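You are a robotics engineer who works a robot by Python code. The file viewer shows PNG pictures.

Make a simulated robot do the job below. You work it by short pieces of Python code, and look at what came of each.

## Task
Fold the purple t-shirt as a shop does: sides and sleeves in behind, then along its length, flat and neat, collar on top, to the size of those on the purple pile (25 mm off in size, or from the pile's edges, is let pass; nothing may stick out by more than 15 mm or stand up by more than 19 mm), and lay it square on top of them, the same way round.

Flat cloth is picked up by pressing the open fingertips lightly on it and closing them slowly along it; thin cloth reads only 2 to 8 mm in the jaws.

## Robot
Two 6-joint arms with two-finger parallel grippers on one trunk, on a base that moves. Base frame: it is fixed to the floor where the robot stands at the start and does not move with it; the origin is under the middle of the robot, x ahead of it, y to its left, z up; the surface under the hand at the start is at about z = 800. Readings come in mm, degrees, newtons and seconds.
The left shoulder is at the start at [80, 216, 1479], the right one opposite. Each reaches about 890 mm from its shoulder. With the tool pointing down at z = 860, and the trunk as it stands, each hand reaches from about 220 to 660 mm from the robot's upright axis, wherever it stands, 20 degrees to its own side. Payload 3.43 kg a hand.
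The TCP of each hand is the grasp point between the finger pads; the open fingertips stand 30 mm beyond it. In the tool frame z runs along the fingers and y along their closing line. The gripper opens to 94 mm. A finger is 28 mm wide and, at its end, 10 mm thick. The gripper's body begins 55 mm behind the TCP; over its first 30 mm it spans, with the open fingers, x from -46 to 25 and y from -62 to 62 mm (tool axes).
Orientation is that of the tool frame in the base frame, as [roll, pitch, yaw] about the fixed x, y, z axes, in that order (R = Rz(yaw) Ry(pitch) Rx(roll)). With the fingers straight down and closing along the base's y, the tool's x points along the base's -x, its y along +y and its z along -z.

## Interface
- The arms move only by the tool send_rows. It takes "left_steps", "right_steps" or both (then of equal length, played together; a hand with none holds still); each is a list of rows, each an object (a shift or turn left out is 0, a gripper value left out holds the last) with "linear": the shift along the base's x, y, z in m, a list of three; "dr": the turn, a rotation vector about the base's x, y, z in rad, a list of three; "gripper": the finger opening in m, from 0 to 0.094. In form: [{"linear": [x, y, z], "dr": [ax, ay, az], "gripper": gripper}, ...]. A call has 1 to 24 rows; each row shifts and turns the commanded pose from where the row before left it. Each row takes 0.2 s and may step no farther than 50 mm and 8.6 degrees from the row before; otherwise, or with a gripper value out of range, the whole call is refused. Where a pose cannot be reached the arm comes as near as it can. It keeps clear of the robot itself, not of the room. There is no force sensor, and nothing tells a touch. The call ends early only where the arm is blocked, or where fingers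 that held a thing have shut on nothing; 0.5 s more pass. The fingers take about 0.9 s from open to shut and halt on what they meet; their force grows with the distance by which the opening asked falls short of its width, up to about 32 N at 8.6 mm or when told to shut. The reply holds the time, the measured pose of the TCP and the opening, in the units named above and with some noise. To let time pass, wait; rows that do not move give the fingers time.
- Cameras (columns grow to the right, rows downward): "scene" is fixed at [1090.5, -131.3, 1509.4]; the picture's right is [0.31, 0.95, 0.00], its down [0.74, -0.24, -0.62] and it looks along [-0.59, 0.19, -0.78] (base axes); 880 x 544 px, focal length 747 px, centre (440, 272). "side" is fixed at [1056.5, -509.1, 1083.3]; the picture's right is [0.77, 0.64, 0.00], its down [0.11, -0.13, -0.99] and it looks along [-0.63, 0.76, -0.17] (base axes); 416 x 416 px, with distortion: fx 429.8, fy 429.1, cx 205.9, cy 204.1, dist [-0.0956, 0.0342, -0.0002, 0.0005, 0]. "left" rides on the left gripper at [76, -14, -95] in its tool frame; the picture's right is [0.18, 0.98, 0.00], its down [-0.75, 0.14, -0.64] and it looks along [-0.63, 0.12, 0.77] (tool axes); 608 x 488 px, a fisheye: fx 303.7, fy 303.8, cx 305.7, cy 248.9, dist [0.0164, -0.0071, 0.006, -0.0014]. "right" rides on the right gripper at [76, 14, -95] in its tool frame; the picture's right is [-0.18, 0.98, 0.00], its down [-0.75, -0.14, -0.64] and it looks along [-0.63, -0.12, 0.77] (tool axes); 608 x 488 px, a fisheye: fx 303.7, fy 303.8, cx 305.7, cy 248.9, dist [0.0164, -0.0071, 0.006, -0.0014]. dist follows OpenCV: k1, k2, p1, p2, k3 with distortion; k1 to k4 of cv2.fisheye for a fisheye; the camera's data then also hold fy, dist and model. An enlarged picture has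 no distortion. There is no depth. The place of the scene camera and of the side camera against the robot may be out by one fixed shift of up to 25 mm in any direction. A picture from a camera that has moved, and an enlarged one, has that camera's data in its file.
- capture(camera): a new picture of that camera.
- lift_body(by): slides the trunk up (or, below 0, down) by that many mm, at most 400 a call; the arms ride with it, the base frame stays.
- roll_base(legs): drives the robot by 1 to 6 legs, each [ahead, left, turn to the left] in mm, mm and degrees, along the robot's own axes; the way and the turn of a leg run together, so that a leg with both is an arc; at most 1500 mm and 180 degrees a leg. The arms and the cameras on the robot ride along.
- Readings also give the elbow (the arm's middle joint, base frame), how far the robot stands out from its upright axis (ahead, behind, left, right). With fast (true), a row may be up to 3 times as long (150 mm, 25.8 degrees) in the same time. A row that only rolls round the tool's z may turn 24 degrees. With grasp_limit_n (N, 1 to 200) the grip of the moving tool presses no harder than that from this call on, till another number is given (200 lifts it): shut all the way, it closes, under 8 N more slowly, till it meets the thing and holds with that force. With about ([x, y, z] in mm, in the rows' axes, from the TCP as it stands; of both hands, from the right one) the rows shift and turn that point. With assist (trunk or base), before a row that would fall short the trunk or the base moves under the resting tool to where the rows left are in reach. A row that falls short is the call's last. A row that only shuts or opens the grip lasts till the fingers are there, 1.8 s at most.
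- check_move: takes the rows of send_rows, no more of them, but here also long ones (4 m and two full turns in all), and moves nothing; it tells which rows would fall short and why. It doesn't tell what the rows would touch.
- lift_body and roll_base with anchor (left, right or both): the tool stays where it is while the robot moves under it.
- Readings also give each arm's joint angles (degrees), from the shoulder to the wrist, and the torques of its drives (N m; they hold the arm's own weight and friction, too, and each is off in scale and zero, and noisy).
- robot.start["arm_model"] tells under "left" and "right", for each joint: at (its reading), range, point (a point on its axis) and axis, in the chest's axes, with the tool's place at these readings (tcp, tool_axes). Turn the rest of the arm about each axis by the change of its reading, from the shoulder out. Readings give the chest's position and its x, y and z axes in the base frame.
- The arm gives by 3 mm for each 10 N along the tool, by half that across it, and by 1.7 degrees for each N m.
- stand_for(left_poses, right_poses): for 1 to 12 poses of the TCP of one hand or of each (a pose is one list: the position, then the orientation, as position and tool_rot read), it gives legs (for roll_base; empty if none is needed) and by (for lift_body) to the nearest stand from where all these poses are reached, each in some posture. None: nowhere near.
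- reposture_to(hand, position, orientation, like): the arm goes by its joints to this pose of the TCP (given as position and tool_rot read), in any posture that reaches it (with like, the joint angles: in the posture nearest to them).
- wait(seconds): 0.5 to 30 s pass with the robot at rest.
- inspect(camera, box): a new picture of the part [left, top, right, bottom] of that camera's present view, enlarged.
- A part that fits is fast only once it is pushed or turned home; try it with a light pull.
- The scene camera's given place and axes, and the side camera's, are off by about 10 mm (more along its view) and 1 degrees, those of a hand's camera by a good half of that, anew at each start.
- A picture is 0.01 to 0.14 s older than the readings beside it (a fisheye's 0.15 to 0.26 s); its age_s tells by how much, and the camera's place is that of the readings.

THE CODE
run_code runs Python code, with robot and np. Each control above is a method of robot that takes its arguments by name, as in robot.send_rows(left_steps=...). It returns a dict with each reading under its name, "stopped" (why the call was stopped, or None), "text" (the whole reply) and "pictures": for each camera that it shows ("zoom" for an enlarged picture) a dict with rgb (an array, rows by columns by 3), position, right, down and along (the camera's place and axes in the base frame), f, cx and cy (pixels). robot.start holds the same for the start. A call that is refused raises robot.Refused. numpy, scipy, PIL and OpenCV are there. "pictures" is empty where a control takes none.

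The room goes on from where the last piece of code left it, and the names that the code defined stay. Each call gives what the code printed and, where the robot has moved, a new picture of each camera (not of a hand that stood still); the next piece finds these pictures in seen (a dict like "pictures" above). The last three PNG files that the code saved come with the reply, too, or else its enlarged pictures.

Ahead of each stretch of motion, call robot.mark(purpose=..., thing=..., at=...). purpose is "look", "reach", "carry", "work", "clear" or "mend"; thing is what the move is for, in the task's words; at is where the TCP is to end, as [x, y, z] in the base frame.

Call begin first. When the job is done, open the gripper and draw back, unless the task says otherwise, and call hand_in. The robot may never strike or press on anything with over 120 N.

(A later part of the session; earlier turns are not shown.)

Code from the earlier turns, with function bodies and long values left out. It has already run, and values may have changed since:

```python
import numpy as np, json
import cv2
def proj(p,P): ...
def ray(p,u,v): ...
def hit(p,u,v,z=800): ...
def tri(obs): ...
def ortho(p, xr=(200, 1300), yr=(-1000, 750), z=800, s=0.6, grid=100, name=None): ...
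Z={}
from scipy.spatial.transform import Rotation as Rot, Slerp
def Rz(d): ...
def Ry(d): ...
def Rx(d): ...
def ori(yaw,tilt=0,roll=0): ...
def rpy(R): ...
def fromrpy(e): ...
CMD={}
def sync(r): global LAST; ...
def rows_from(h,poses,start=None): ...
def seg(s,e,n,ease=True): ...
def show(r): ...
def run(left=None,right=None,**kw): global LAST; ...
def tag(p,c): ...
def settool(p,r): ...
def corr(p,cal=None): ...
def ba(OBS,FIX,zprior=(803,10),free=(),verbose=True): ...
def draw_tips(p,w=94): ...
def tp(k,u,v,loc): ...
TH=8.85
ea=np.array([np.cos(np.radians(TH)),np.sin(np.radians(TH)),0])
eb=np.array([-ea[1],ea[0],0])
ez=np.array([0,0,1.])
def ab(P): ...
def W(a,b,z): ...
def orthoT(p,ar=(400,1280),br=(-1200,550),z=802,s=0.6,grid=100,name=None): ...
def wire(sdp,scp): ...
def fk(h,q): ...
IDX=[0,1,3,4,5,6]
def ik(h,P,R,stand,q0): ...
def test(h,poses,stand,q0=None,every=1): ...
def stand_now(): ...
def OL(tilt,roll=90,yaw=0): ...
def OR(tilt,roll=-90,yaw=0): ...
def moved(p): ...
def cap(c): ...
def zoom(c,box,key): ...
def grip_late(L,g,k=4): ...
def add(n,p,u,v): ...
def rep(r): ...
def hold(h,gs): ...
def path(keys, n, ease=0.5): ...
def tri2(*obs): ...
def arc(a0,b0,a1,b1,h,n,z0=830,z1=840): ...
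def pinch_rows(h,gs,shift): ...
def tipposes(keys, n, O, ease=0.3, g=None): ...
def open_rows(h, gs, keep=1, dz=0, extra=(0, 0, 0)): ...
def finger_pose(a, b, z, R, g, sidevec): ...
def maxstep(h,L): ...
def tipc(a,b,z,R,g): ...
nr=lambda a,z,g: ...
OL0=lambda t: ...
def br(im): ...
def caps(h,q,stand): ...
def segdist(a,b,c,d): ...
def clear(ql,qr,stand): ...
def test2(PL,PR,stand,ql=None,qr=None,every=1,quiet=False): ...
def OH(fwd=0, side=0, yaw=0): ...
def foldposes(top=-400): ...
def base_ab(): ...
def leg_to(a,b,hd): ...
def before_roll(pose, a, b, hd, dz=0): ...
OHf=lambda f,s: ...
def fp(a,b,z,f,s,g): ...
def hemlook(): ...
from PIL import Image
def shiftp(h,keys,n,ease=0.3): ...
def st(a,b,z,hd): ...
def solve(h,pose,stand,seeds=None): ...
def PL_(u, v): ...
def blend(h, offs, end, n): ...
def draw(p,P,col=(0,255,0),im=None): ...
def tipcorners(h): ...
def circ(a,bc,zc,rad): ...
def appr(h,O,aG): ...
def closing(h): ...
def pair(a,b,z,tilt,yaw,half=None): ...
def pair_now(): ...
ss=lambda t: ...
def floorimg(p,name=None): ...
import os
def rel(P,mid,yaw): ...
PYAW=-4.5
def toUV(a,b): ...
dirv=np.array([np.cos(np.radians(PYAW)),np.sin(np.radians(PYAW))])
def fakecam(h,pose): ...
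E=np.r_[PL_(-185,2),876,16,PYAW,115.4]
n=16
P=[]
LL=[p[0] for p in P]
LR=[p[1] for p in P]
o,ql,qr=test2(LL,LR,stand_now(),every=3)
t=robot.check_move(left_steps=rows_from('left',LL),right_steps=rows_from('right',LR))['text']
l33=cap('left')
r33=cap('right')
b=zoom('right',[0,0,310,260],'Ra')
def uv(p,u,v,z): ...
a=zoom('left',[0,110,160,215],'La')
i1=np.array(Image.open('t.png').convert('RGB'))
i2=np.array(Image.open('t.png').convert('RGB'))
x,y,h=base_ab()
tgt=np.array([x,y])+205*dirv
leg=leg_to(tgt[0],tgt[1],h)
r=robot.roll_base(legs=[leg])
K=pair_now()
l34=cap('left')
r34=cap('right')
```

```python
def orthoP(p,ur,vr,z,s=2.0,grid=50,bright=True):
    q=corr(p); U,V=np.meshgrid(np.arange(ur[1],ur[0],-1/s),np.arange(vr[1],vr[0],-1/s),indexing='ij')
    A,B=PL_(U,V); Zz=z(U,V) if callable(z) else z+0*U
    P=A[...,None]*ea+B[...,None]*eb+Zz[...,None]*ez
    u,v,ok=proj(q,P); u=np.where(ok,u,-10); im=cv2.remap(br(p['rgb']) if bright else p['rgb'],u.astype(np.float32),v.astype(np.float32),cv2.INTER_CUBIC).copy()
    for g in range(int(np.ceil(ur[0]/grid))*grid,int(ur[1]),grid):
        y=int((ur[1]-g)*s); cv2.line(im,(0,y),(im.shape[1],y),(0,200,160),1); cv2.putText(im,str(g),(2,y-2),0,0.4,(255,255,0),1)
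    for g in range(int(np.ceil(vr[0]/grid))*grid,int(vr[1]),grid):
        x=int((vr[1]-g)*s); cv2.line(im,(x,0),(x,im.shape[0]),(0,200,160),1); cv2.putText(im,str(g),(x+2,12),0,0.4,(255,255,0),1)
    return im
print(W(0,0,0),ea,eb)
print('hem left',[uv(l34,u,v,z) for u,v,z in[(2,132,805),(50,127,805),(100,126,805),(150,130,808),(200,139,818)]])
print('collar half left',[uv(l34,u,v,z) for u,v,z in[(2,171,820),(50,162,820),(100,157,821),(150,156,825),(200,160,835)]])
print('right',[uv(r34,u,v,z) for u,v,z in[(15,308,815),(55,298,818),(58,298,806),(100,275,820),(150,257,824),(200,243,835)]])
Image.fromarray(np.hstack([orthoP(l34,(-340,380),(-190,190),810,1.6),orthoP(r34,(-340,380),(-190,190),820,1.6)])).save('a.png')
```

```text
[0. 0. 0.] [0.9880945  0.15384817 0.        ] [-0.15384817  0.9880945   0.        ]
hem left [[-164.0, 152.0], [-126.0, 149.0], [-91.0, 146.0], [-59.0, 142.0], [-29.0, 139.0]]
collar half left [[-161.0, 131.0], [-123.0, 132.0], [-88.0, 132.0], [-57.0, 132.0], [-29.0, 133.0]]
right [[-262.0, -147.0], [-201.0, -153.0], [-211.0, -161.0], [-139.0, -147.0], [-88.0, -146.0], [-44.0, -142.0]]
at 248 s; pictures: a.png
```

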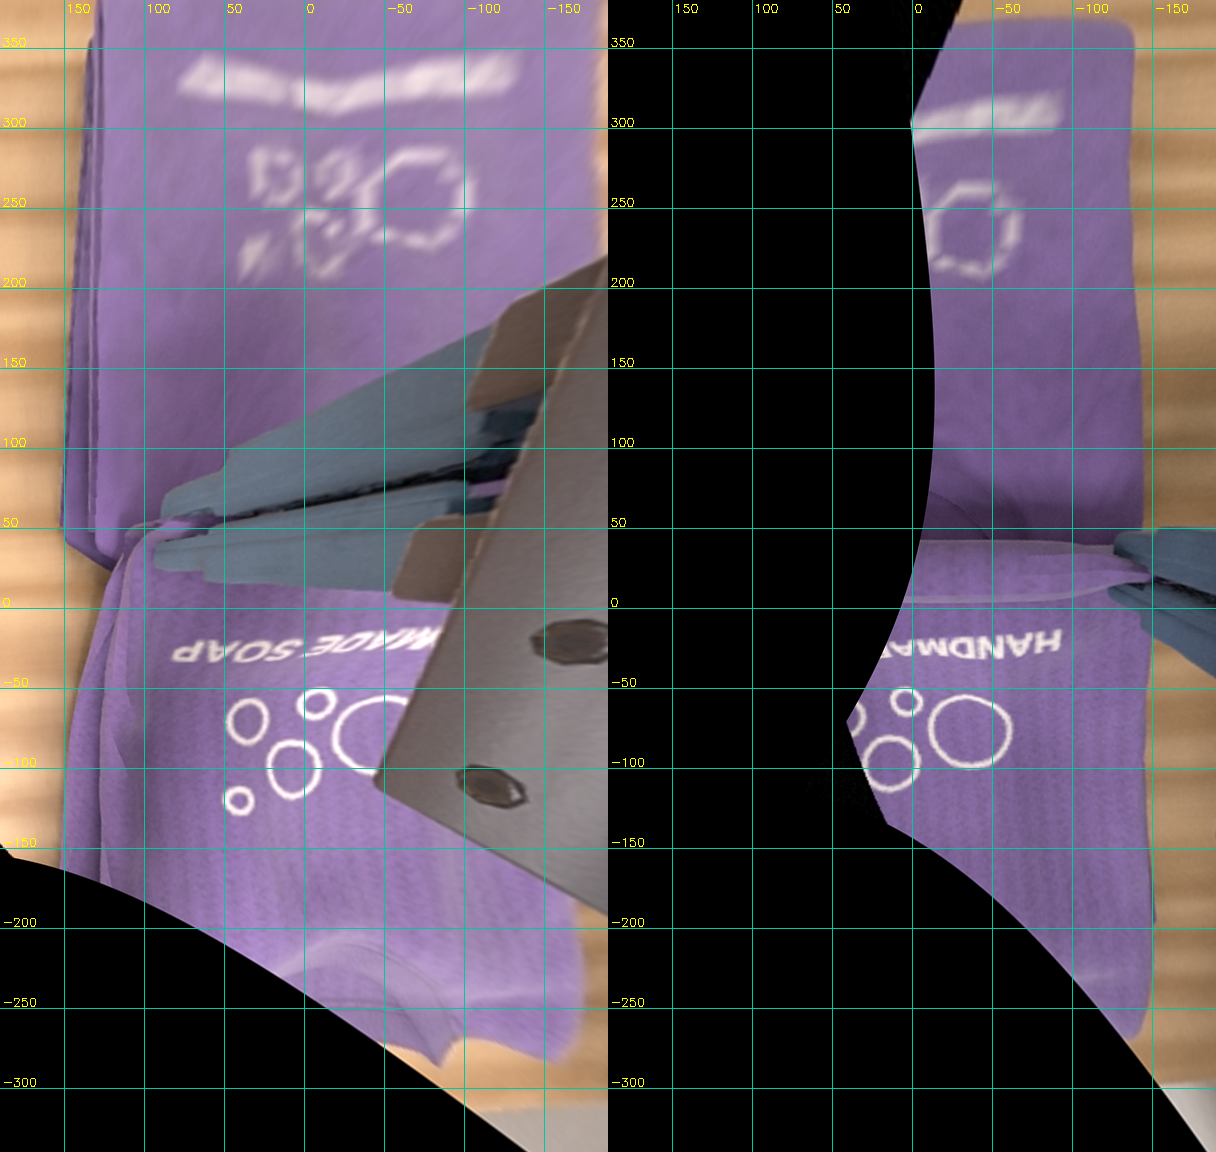

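```python
robot.mark(purpose='mend',thing='purple t-shirt (hem flaps flared open)',at=(CMD['right'][0]+ez*335).round().tolist())
r=robot.lift_body(by=335); sync(r); rep(r); K=pair_now(); print(K.round(1),toUV(*K[:2]))
l35=cap('left'); r35=cap('right')
a=zoom('left',[130,20,350,240],'La35'); b=zoom('right',[110,0,330,240],'Ra35')
Image.fromarray(np.hstack([br(a['rgb']),br(b['rgb'])])).save('b.png')
```

```text
left [ 820.2 -787.8 1237.4] cmd [ 820.2 -787.8 1237.4] w 6.8 tq [-1.14, 31.01, 1.11, 9.85, -0.17, 0.22, 0.2]
right [  801.3 -1018.   1237.3] cmd [  801.3 -1018.   1237.3] w 8.0 tq [-0.23, 25.67, -1.23, 6.94, 0.09, 0.21, 0.09]
stopped None t 252.6 chest [  44.7 -800.1 1475.5]
[ 819.1 -903.5 1208.6   16.2   -4.7  115.5] [21.87863638  4.22006408]
at 253 s; pictures: scene, right, left, side, b.png
```

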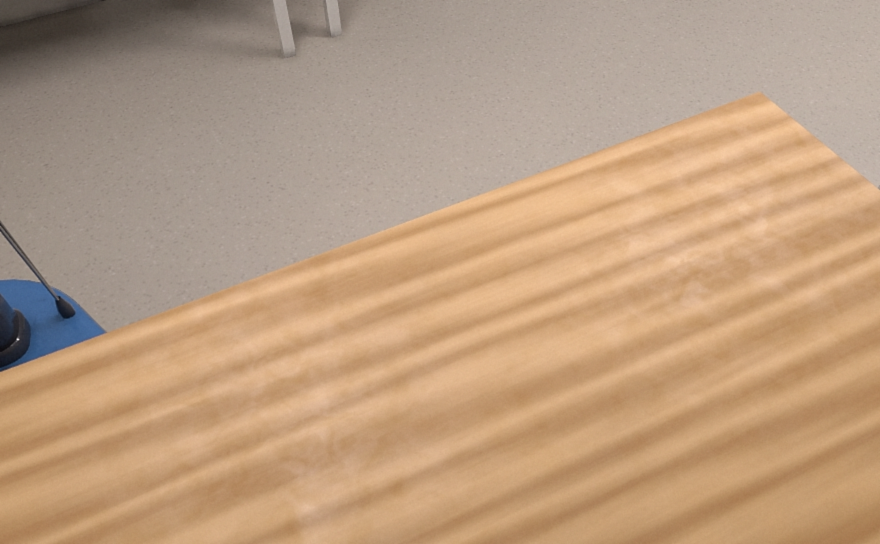

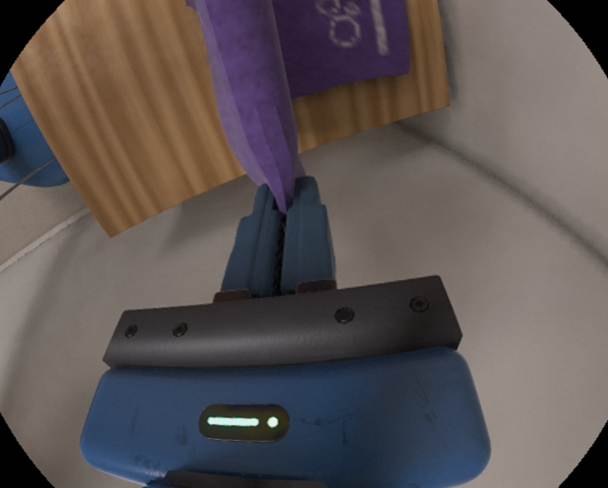

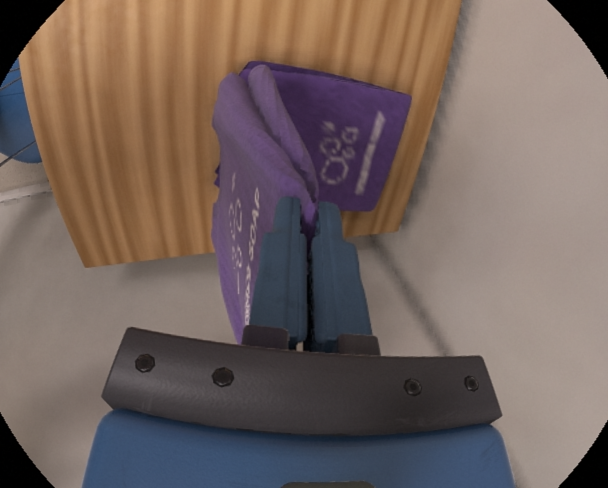

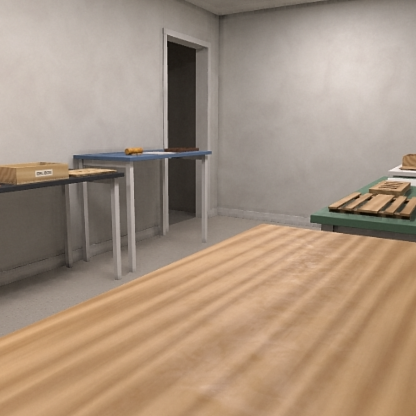

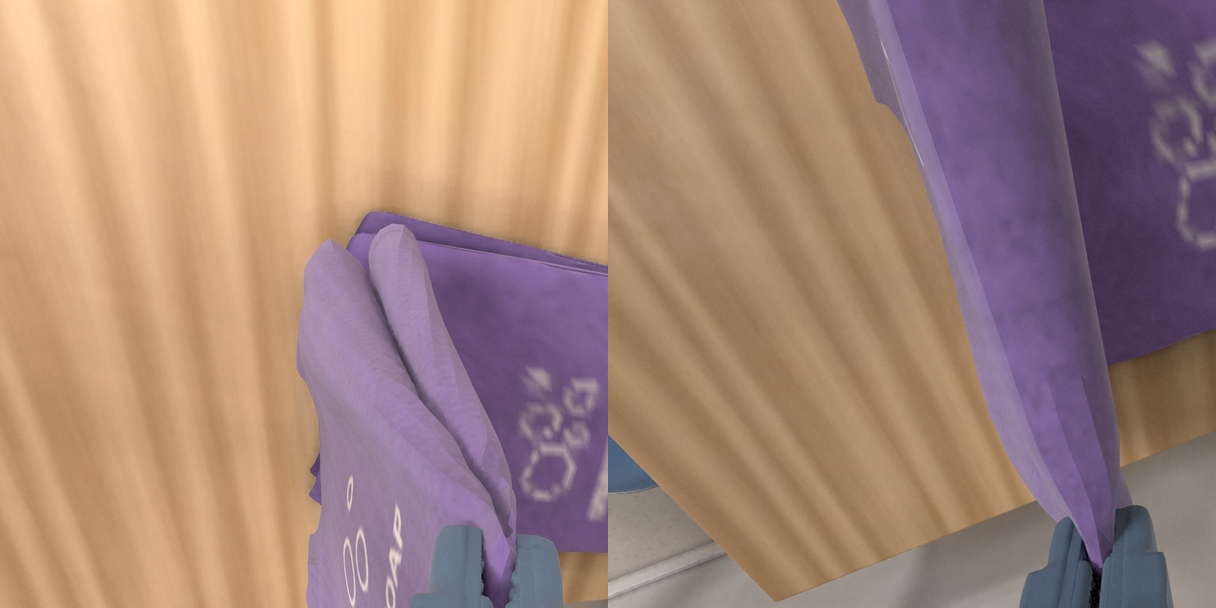

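```python
print('hem',[uv(Z['La35'],395,224,z) for z in(905,925)],'collar',[uv(Z['La35'],333,240,z) for z in(875,895)])
def toe(pose,sgn,ang,yaw):
    # turn the grip in the plane of the hanging sheet, about the nip's inner top corner; sgn +1: left hand
    P,R,g=pose; f=Rz(TH+yaw)@np.array([1.,0,0]); l=Rz(TH+yaw)@np.array([0,1.,0])
    piv=P+R[:,2]*16-sgn*l*10; D=Rot.from_rotvec(-sgn*np.radians(ang)*f).as_matrix()
    return (piv+D@(P-piv),D@R,g)
base_pose={h:CMD[h] for h in('left','right')}
LL=[toe((*base_pose['left'][:2],None),1,18*ss(i/5),K[4]) for i in range(1,6)]; LR=[toe((*base_pose['right'][:2],None),-1,18*ss(i/5),K[4]) for i in range(1,6)]
o,ql,qr=test2(LL,LR,stand_now(),every=4)
t=robot.check_move(left_steps=rows_from('left',LL),right_steps=rows_from('right',LR))['text']; print(t[:200]); assert t.startswith('every')
r=run(LL,LR); rep(r)
l36=cap('left'); r36=cap('right')
u,v,_=proj(corr(l36),W(*PL_(25,110),960))
a=zoom('left',[u-110,max(0,v-110),u+110,v+110],'La36'); b=zoom('right',[110,0,330,240],'Ra36')
Image.fromarray(np.hstack([br(a['rgb']),br(b['rgb'])])).save('b.png')
```

```text
hem [[45.0, 155.0], [41.0, 157.0]] collar [[11.0, 138.0], [9.0, 141.0]]
[ 820. -787. 1237.] [  801. -1018.  1237.] err 0.0 0.0 [  -8.   60.   56.   -2. -100.  -78.] [ -9.  64.  48.   0. -95.  96.] clear (82, 304, 466)
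[ 821. -784. 1234.] [  801. -1022.  1233.] err 0.0 0.0 [ -3.  57.  59.  15. -98. -76.] [ -4.  62.  48.  17. -94.  96.] clear (151, 312, 451)
every row is in reach
left [ 819.1 -783.7 1235.5] cmd [ 820.5 -783.5 1233.6] w 6.8 tq [-0.48, 29.11, 0.77, 10.21, 0.03, 0.32, 0.06]
right [  800.2 -1022.4  1235.6] cmd [  801.  -1022.2  1233.5] w 8.0 tq [-0.26, 25.27, -1.22, 6.92, 0.52, 0.34, 0.13]
stopped None t 255.4 chest [  44.1 -800.1 1475.5]
at 256 s; pictures: scene, right, left, side, b.png
```

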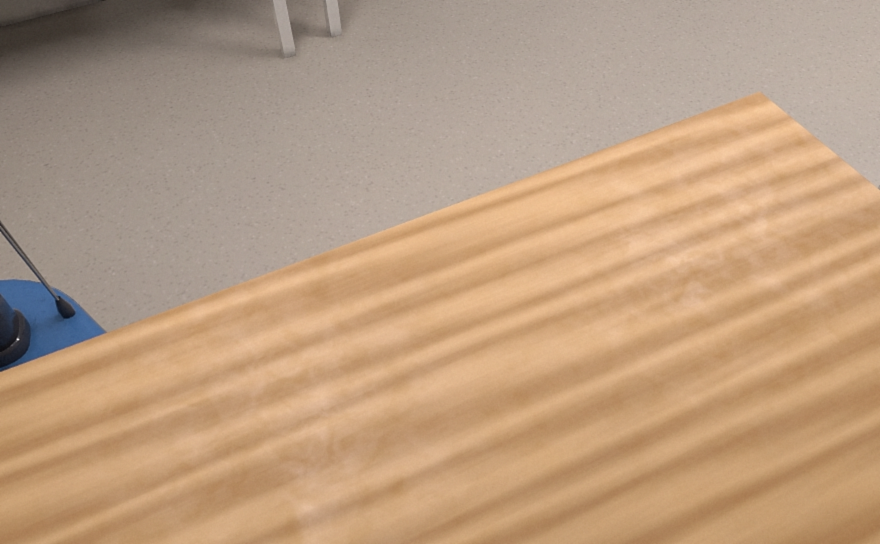

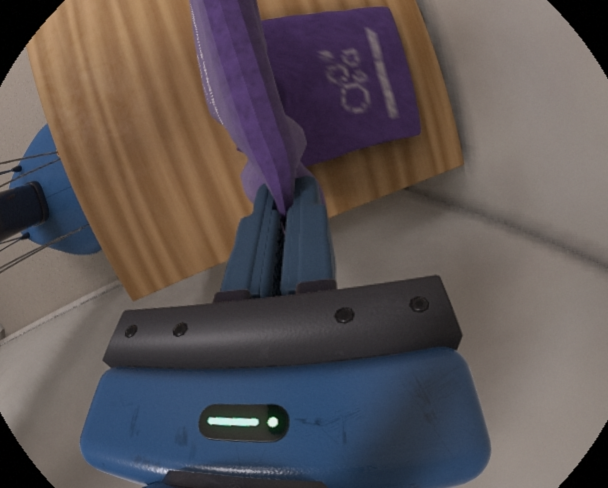

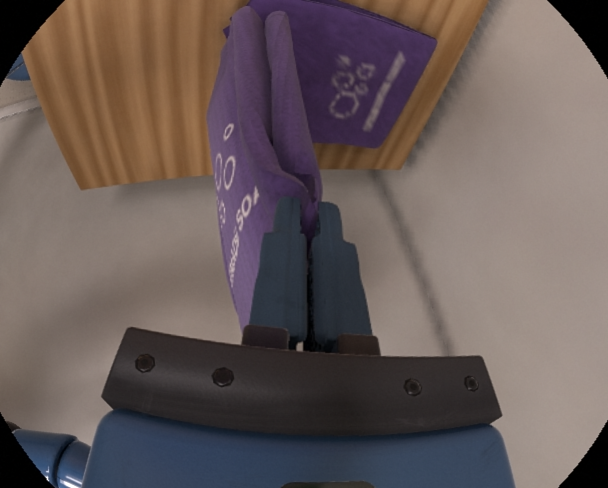

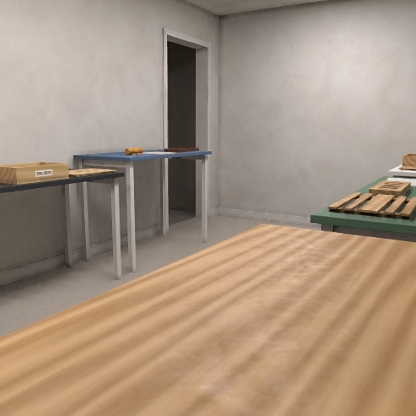

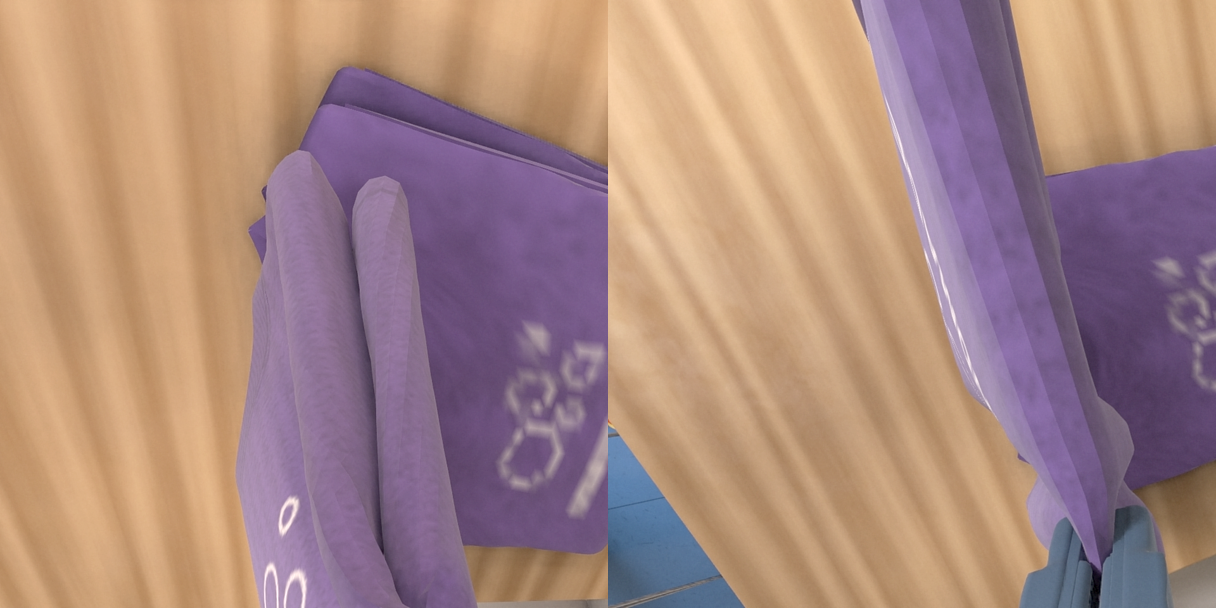

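```python
print('hem',[uv(Z['La36'],383,178,z) for z in(905,915,925,935)],'collar',[uv(Z['La36'],301,151,z) for z in(875,885,895)])
print('pile sl check',uv(Z['La36'],326,106,828),uv(Z['La35'],358,234,828))
print('stereo hem',tri2((Z['La35'],395,224),(Z['La36'],383,178)))
a=zoom('left',[195,0,335,200],'La37'); b=zoom('right',[200,80,340,230],'Ra37')
Image.fromarray(np.hstack([br(a['rgb']),br(b['rgb'])])).save('b.png')
print('right cam',toUV(*ab(corr(r36)['position'])[:2]),ab(corr(r36)['position'])[2],'left cam',toUV(*ab(corr(l36)['position'])[:2]),ab(corr(l36)['position'])[2])
print('right tubes',[uv(r36,250,196,z) for z in(885,950,1050)],[uv(r36,303,140,z) for z in(915,1000,1100)])
```

```text
hem [[51.0, 133.0], [49.0, 135.0], [47.0, 138.0], [45.0, 140.0]] collar [[15.0, 127.0], [14.0, 130.0], [13.0, 132.0]]
pile sl check [32.0, 136.0] [32.0, 137.0]
stereo hem (array([ 826.3, -732.9, 1076.9]), [0.5, 0.5])
right cam [  4.76299738 -72.94965097] 1363.8891179292943 left cam [-27.46411653 227.60374006] 1289.1865161910378
right tubes [[-8.0, -147.0], [-6.0, -137.0], [-4.0, -121.0]] [[92.0, -85.0], [75.0, -83.0], [56.0, -80.0]]
at 256 s; pictures: b.png
```

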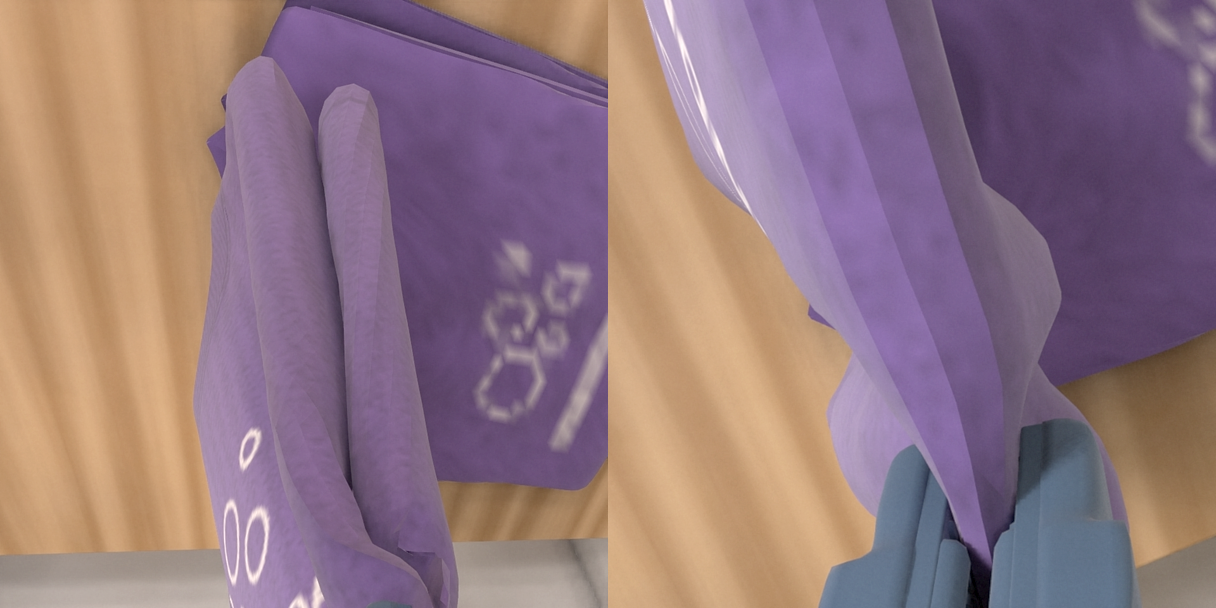

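```python
def toe2(pose,sgn,ang,yaw,phi):
    # as toe(), about the normal of a sheet that trails at phi from the vertical
    P,R,g=pose; f=Rz(TH+yaw)@np.array([1.,0,0]); l=Rz(TH+yaw)@np.array([0,1.,0]); nrm=f*np.cos(np.radians(phi))-ez*np.sin(np.radians(phi))
    piv=P+R[:,2]*16-sgn*l*10; D=Rot.from_rotvec(-sgn*np.radians(ang)*nrm).as_matrix()
    return (piv+D@(P-piv),D@R,g)
def tp(u,v,z,tilt,ang,phi=0,half=115.5,yaw=None):
    yaw=PYAW if yaw is None else yaw
    l,r_=pair(*PL_(u,v),z,tilt,yaw,half); return toe2(l,1,ang,yaw,phi),toe2(r_,-1,ang,yaw,phi)
l,r_=toe2((*base_pose['left'][:2],None),1,18,PYAW,60),None
print('inner edge dir',ab(-l[1][:,0]).round(2))
for zc in(1475,1400,1330):
  for d in(400,480,560,640):
    S=st(0,-800,zc,-8.3); u0,v0=toUV(0,-800); best=None
    for t in range(-40,30,4):
        P=tp(u0+d,2,870,t,18,45); ql,e1,_,_=ik('left',*P[0][:2],S,np.array([-10,30,0,60,15,-100,-79.])); qr,e2,_,_=ik('right',*P[1][:2],S,np.array([-10,30,0,60,15,-100,95.]))
        if max(e1,e2)<.3 and min(ql[3],qr[3])>18: best=(t,ql[IDX].round().tolist(),clear(ql,qr,S)); break
    print(zc,d,best)
```

```text
inner edge dir [ 0.2  -0.97  0.15]
1475 400 (-40, [-5.0, 18.0, 59.0, 25.0, -113.0, -71.0], (154, 168, 85))
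1475 480 (-32, [-4.0, 29.0, 46.0, 22.0, -103.0, -73.0], (152, 212, 99))
1475 560 (-16, [-5.0, 32.0, 46.0, 18.0, -91.0, -72.0], (145, 224, 121))
1475 640 (0, [-5.0, 36.0, 41.0, 13.0, -74.0, -71.0], (132, 238, 137))
1400 400 (-8, [-10.0, -2.0, 109.0, 16.0, -109.0, -59.0], (139, 97, 130))
1400 480 (-16, [-6.0, 15.0, 86.0, 19.0, -112.0, -64.0], (145, 152, 121))
1400 560 (-28, [-3.0, 40.0, 42.0, 21.0, -106.0, -72.0], (151, 256, 105))
1400 640 (-8, [-4.0, 40.0, 47.0, 15.0, -92.0, -70.0], (139, 253, 130))
1330 400 (4, [-14.0, -5.0, 126.0, 10.0, -112.0, -54.0], (129, 92, 139))
1330 480 (4, [-10.0, 7.0, 113.0, 11.0, -111.0, -58.0], (129, 117, 121))
1330 560 (-8, [-6.0, 25.0, 86.0, 17.0, -114.0, -62.0], (139, 192, 130))
1330 640 (-16, [-3.0, 46.0, 47.0, 18.0, -105.0, -69.0], (145, 278, 121))
at 256 s; pictures: none, as the robot has not moved
```

```python
x,y,h=base_ab(); BS2=np.array([x,y])-160*dirv; S=st(*BS2,1475.5,h); print(BS2,h)
uS=toUV(*pair_now()[:2])[0]; print(uS)
keys=[[-138,1208,16],[-260,1203,22],[-375,1185,34],[-425,1120,24],[-432,1020,-2],[-430,930,-16],[-425,885,-22]]
Kp=path([[k[0],k[1],0,k[2]] for k in keys],22,0.5)
P=[tp(k[0],4,k[1],k[3],18,0) for k in Kp]
o,ql,qr=test2([p[0] for p in P],[p[1] for p in P],S,every=2)
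print([round(np.degrees(Rot.from_matrix(P[i+1][0][1]@P[i][0][1].T).magnitude()),1) for i in range(len(P)-1)])
```

```text
[-118.00408396 -789.48027014] -8.35
21.878627268336604
[ 646. -770. 1233.] [  628. -1009.  1233.] err 0.0 0.0 [  -3.   55.   64.   15. -100.  -76.] [ -4.  60.  54.  17. -96.  97.] clear (151, 306, 443)
[ 608. -767. 1232.] [  589. -1006.  1232.] err 0.0 0.0 [  -3.   47.   79.   15. -105.  -73.] [  -4.   51.   71.   18. -103.  100.] clear (150, 283, 404)
[ 559. -763. 1229.] [  540. -1002.  1229.] err 0.0 0.0 [  -4.   39.   95.   15. -110.  -71.] [  -4.   42.   88.   18. -108.  102.] clear (149, 251, 364)
[ 501. -759. 1223.] [ 482. -997. 1223.] err 0.0 0.0 [  -6.   29.  112.   13. -112.  -69.] [  -4.   32.  107.   17. -111.  105.] clear (147, 208, 323)
[ 436. -754. 1212.] [ 417. -992. 1212.] err 0.0 0.0 [  -9.   16.  128.    8. -108.  -67.] [  -5.   19.  124.   15. -108.  106.] clear (142, 152, 422)
[ 387. -750. 1182.] [ 369. -988. 1182.] err 0.0 0.0 [ -10.    8.  134.    8. -107.  -66.] [  -5.   10.  131.   16. -108.  105.] clear (143, 120, 999)
[ 371. -748. 1126.] [ 352. -987. 1126.] err 0.0 0.0 [  -9.    5.  128.   13. -109.  -68.] [  -4.    8.  124.   18. -111.  103.] clear (149, 115, 999)
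[ 375. -748. 1066.] [ 356. -988. 1066.] err 0.0 4.5 [  -6.   10.  111.   19. -115.  -71.] [  -3.   13.  107.   20. -115.  100.] clear (153, 134, 999)
[ 381. -749. 1010.] [ 362. -988. 1010.] err 0.0 0.5 [  -5.   14.   96.   21. -114.  -75.] [  -4.   17.   90.   20. -115.   96.] clear (153, 149, 247)
[ 386. -749.  962.] [ 367. -988.  962.] err 0.0 0.0 [  -5.   17.   81.   21. -110.  -79.] [  -4.   22.   75.   19. -111.   92.] clear (151, 164, 187)
[ 391. -750.  924.] [ 373. -989.  924.] err 0.0 0.0 [  -5.   22.   66.   21. -106.  -82.] [  -4.   27.   58.   18. -106.   89.] clear (149, 182, 143)
[ 394. -750.  909.] [ 375. -989.  909.] err 0.0 0.0 [  -4.   24.   59.   20. -103.  -84.] [  -4.   30.   50.   17. -103.   87.] clear (148, 192, 127)
[np.float64(0.6), np.float64(0.9), np.float64(1.2), np.float64(1.5), np.float64(1.8), np.float64(3.1), np.float64(4.1), np.float64(3.4), np.float64(0.8), np.float64(3.0), np.float64(5.1), np.float64(6.1), np.float64(8.6), np.float64(8.6), np.float64(6.2), np.float64(4.5), np.float64(3.7), np.float64(3.2), np.float64(2.8), np.float64(2.3), np.float64(1.8)]
at 256 s; pictures: none, as the robot has not moved
```

```python
leg=leg_to(BS2[0],BS2[1],h)
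robot.mark(purpose='mend',thing='purple t-shirt (draw it over the table edge again, hem narrowed)',at=W(375,-989,909).round().tolist())
r=robot.roll_base(legs=[leg]); sync(r); print(r['stopped'],base_ab())
uS,vS=toUV(*pair_now()[:2]); print(uS,vS)
keys=[[uS,1208,16],[-260,1204,22],[-380,1186,34],[-433,1120,26],[-438,1020,4],[-432,930,-13],[-425,885,-22]]
Kp=path([[k[0],k[1],0,k[2]] for k in keys],24,0.5)
P=[tp(k[0],vS+(4-vS)*min(1,(i+1)/8),k[1],k[3],18,0) for i,k in enumerate(Kp)]; LL=[p[0] for p in P]; LR=[p[1] for p in P]
print(maxstep('left',LL),maxstep('right',LR))
o,ql,qr=test2(LL,LR,stand_now(),quiet=True); print(max(x[0] for x in o),np.min(np.array(o)[:,1:],0))
t=robot.check_move(left_steps=rows_from('left',LL),right_steps=rows_from('right',LR))['text']; print(t[:300]); assert t.startswith('every')
r=run(LL,LR); rep(r)
l38=cap('left'); r38=cap('right')
Image.fromarray(np.hstack([br(l38['rgb']),br(r38['rgb'])])).save('a.png')
```

```text
None (np.float64(-110.49246556814667), np.float64(-792.840094251465), -7.949999999999999)
-139.32814169660108 7.163746405322074
(np.float64(31.1), np.float64(6.9)) (np.float64(31.1), np.float64(6.9))
0.0 [141. 105. 127.]
every row is in reach
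left [ 397.  -750.3  907.4] cmd [ 394.2 -750.3  909. ] w 6.8 tq [-1.88, 19.27, 0.5, 9.63, 0.15, -0.6, 0.2]
right [ 378.6 -988.8  907.4] cmd [ 375.4 -988.8  909. ] w 7.6 tq [-0.67, 17.59, -1.27, 5.51, 0.42, -0.52, 0.1]
stopped None t 263.8 chest [-111.8 -787.7 1475.5]
at 265 s; pictures: scene, right, left, side, a.png
```

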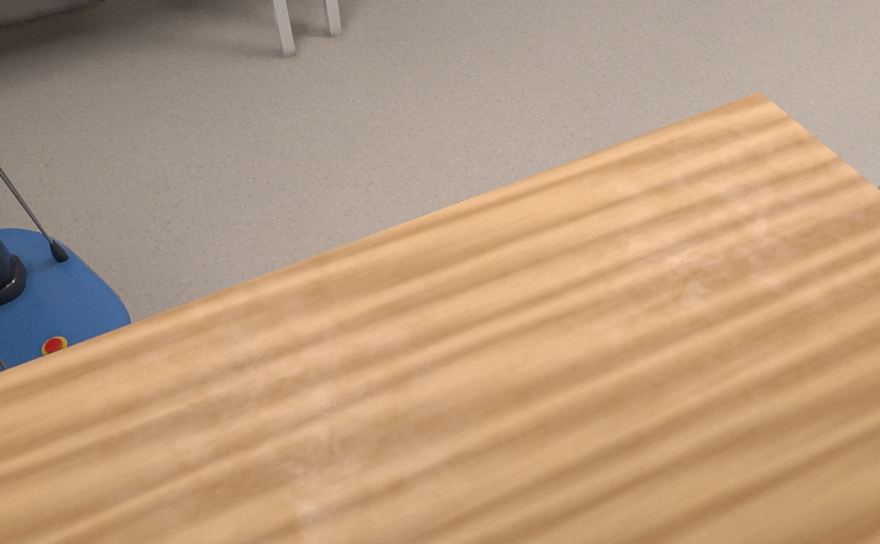

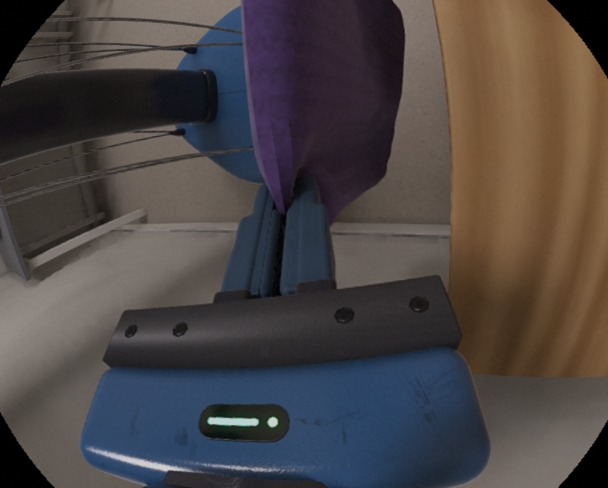

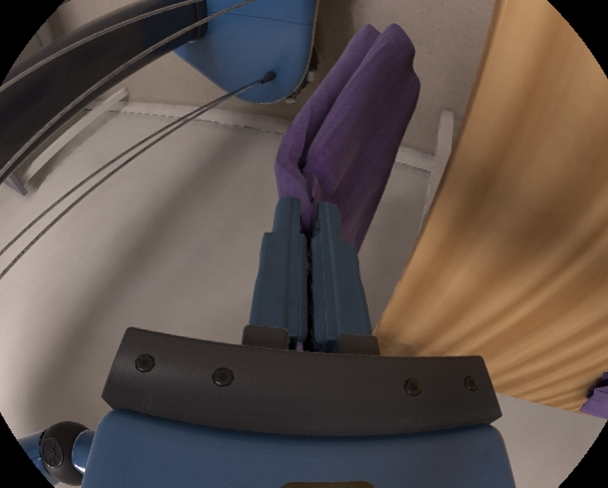

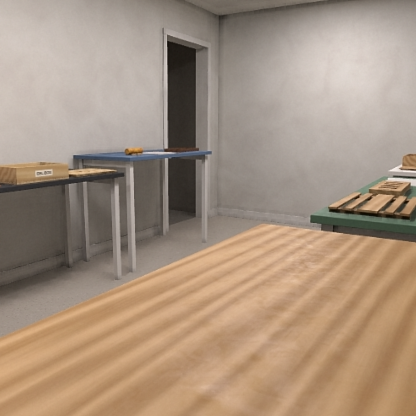

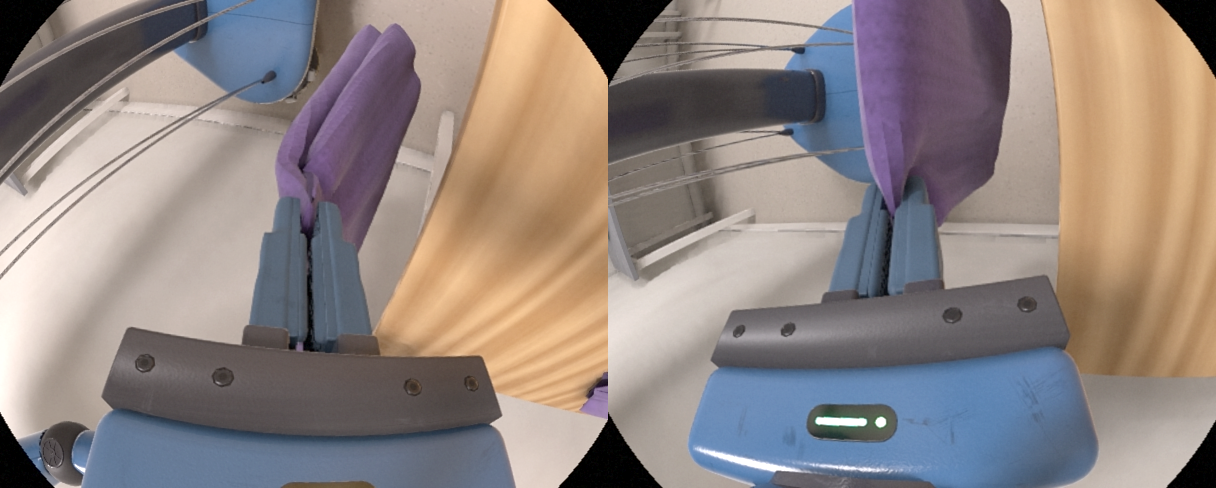

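```python
a=zoom('left',[300,10,450,170],'La38'); b=zoom('right',[290,0,440,230],'Ra38')
Image.fromarray(np.hstack([br(br(a['rgb'])),br(br(b['rgb']))])).save('b.png')
for zz in(580,595):
    print(zz,'left',[uv(l38,u,v,zz) for u,v in[(369,25),(382,30),(394,24),(406,36),(415,52),(413,66),(420,85),(414,115),(398,155),(380,200)]])
    print(zz,'right',[uv(r38,u,v,zz) for u,v in[(390,2),(405,30),(403,70),(398,110),(391,150),(386,176),(360,197),(335,215)]])
print(toUV(*pair_now()[:2]))
```

```text
580 left [[-473.0, 134.0], [-456.0, 132.0], [-443.0, 143.0], [-426.0, 132.0], [-411.0, 115.0], [-409.0, 96.0], [-394.0, 73.0], [-390.0, 27.0], [-394.0, -47.0], [-399.0, -153.0]]
580 right [[-409.0, 110.0], [-392.0, 65.0], [-398.0, 6.0], [-407.0, -51.0], [-418.0, -108.0], [-426.0, -146.0], [-465.0, -181.0], [-507.0, -213.0]]
595 left [[-469.0, 138.0], [-453.0, 136.0], [-441.0, 147.0], [-425.0, 136.0], [-410.0, 120.0], [-409.0, 101.0], [-394.0, 79.0], [-390.0, 35.0], [-394.0, -37.0], [-399.0, -138.0]]
595 right [[-407.0, 104.0], [-390.0, 61.0], [-396.0, 4.0], [-405.0, -51.0], [-416.0, -107.0], [-423.0, -144.0], [-461.0, -177.0], [-502.0, -208.0]]
[-425.    4.]
at 265 s; pictures: b.png
```

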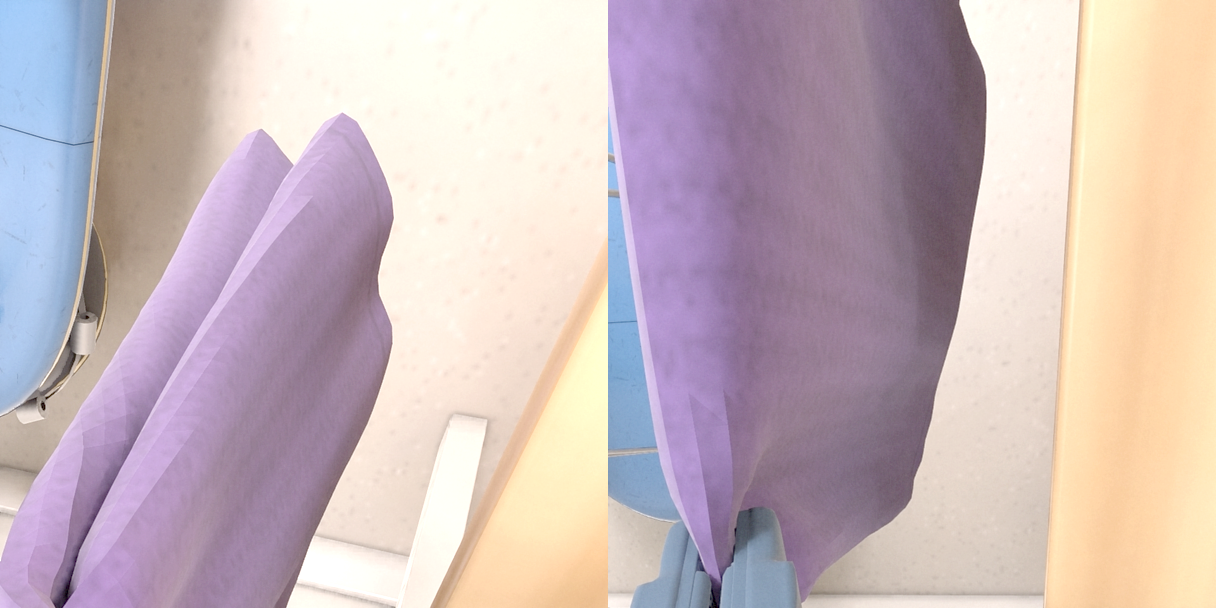

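```python
P=[tp(-425,4,885,-22+8*ss(i/5),18+15*ss(i/5),0) for i in range(1,6)]; LL=[p[0] for p in P]; LR=[p[1] for p in P]
t=robot.check_move(left_steps=rows_from('left',LL),right_steps=rows_from('right',LR))['text']; print(t[:300]); assert t.startswith('every')
r=run(LL,LR); rep(r)
l39=cap('left'); r39=cap('right')
Image.fromarray(np.hstack([br(l39['rgb']),br(r39['rgb'])])).save('a.png')
Image.fromarray(np.hstack([orthoP(l39,(-560,-330),(-200,200),592,2),orthoP(r39,(-560,-330),(-200,200),592,2)])).save('b.png')
Image.fromarray(np.hstack([orthoP(l38,(-560,-330),(-200,200),592,2),orthoP(r38,(-560,-330),(-200,200),592,2)])).save('c.png')
```

```text
every row is in reach
left [ 393.1 -747.3  904.7] cmd [ 390.5 -747.3  906.2] w 6.8 tq [-1.51, 18.52, 0.8, 8.74, 0.34, -0.33, 0.11]
right [ 373.7 -991.2  904.6] cmd [ 371.3 -991.2  906.2] w 7.6 tq [-0.56, 16.06, -1.28, 5.91, 0.72, -0.36, 0.08]
stopped None t 266.1 chest [-112.9 -787.5 1475.5]
at 267 s; pictures: scene, right, left, side, a.png, b.png, c.png
```

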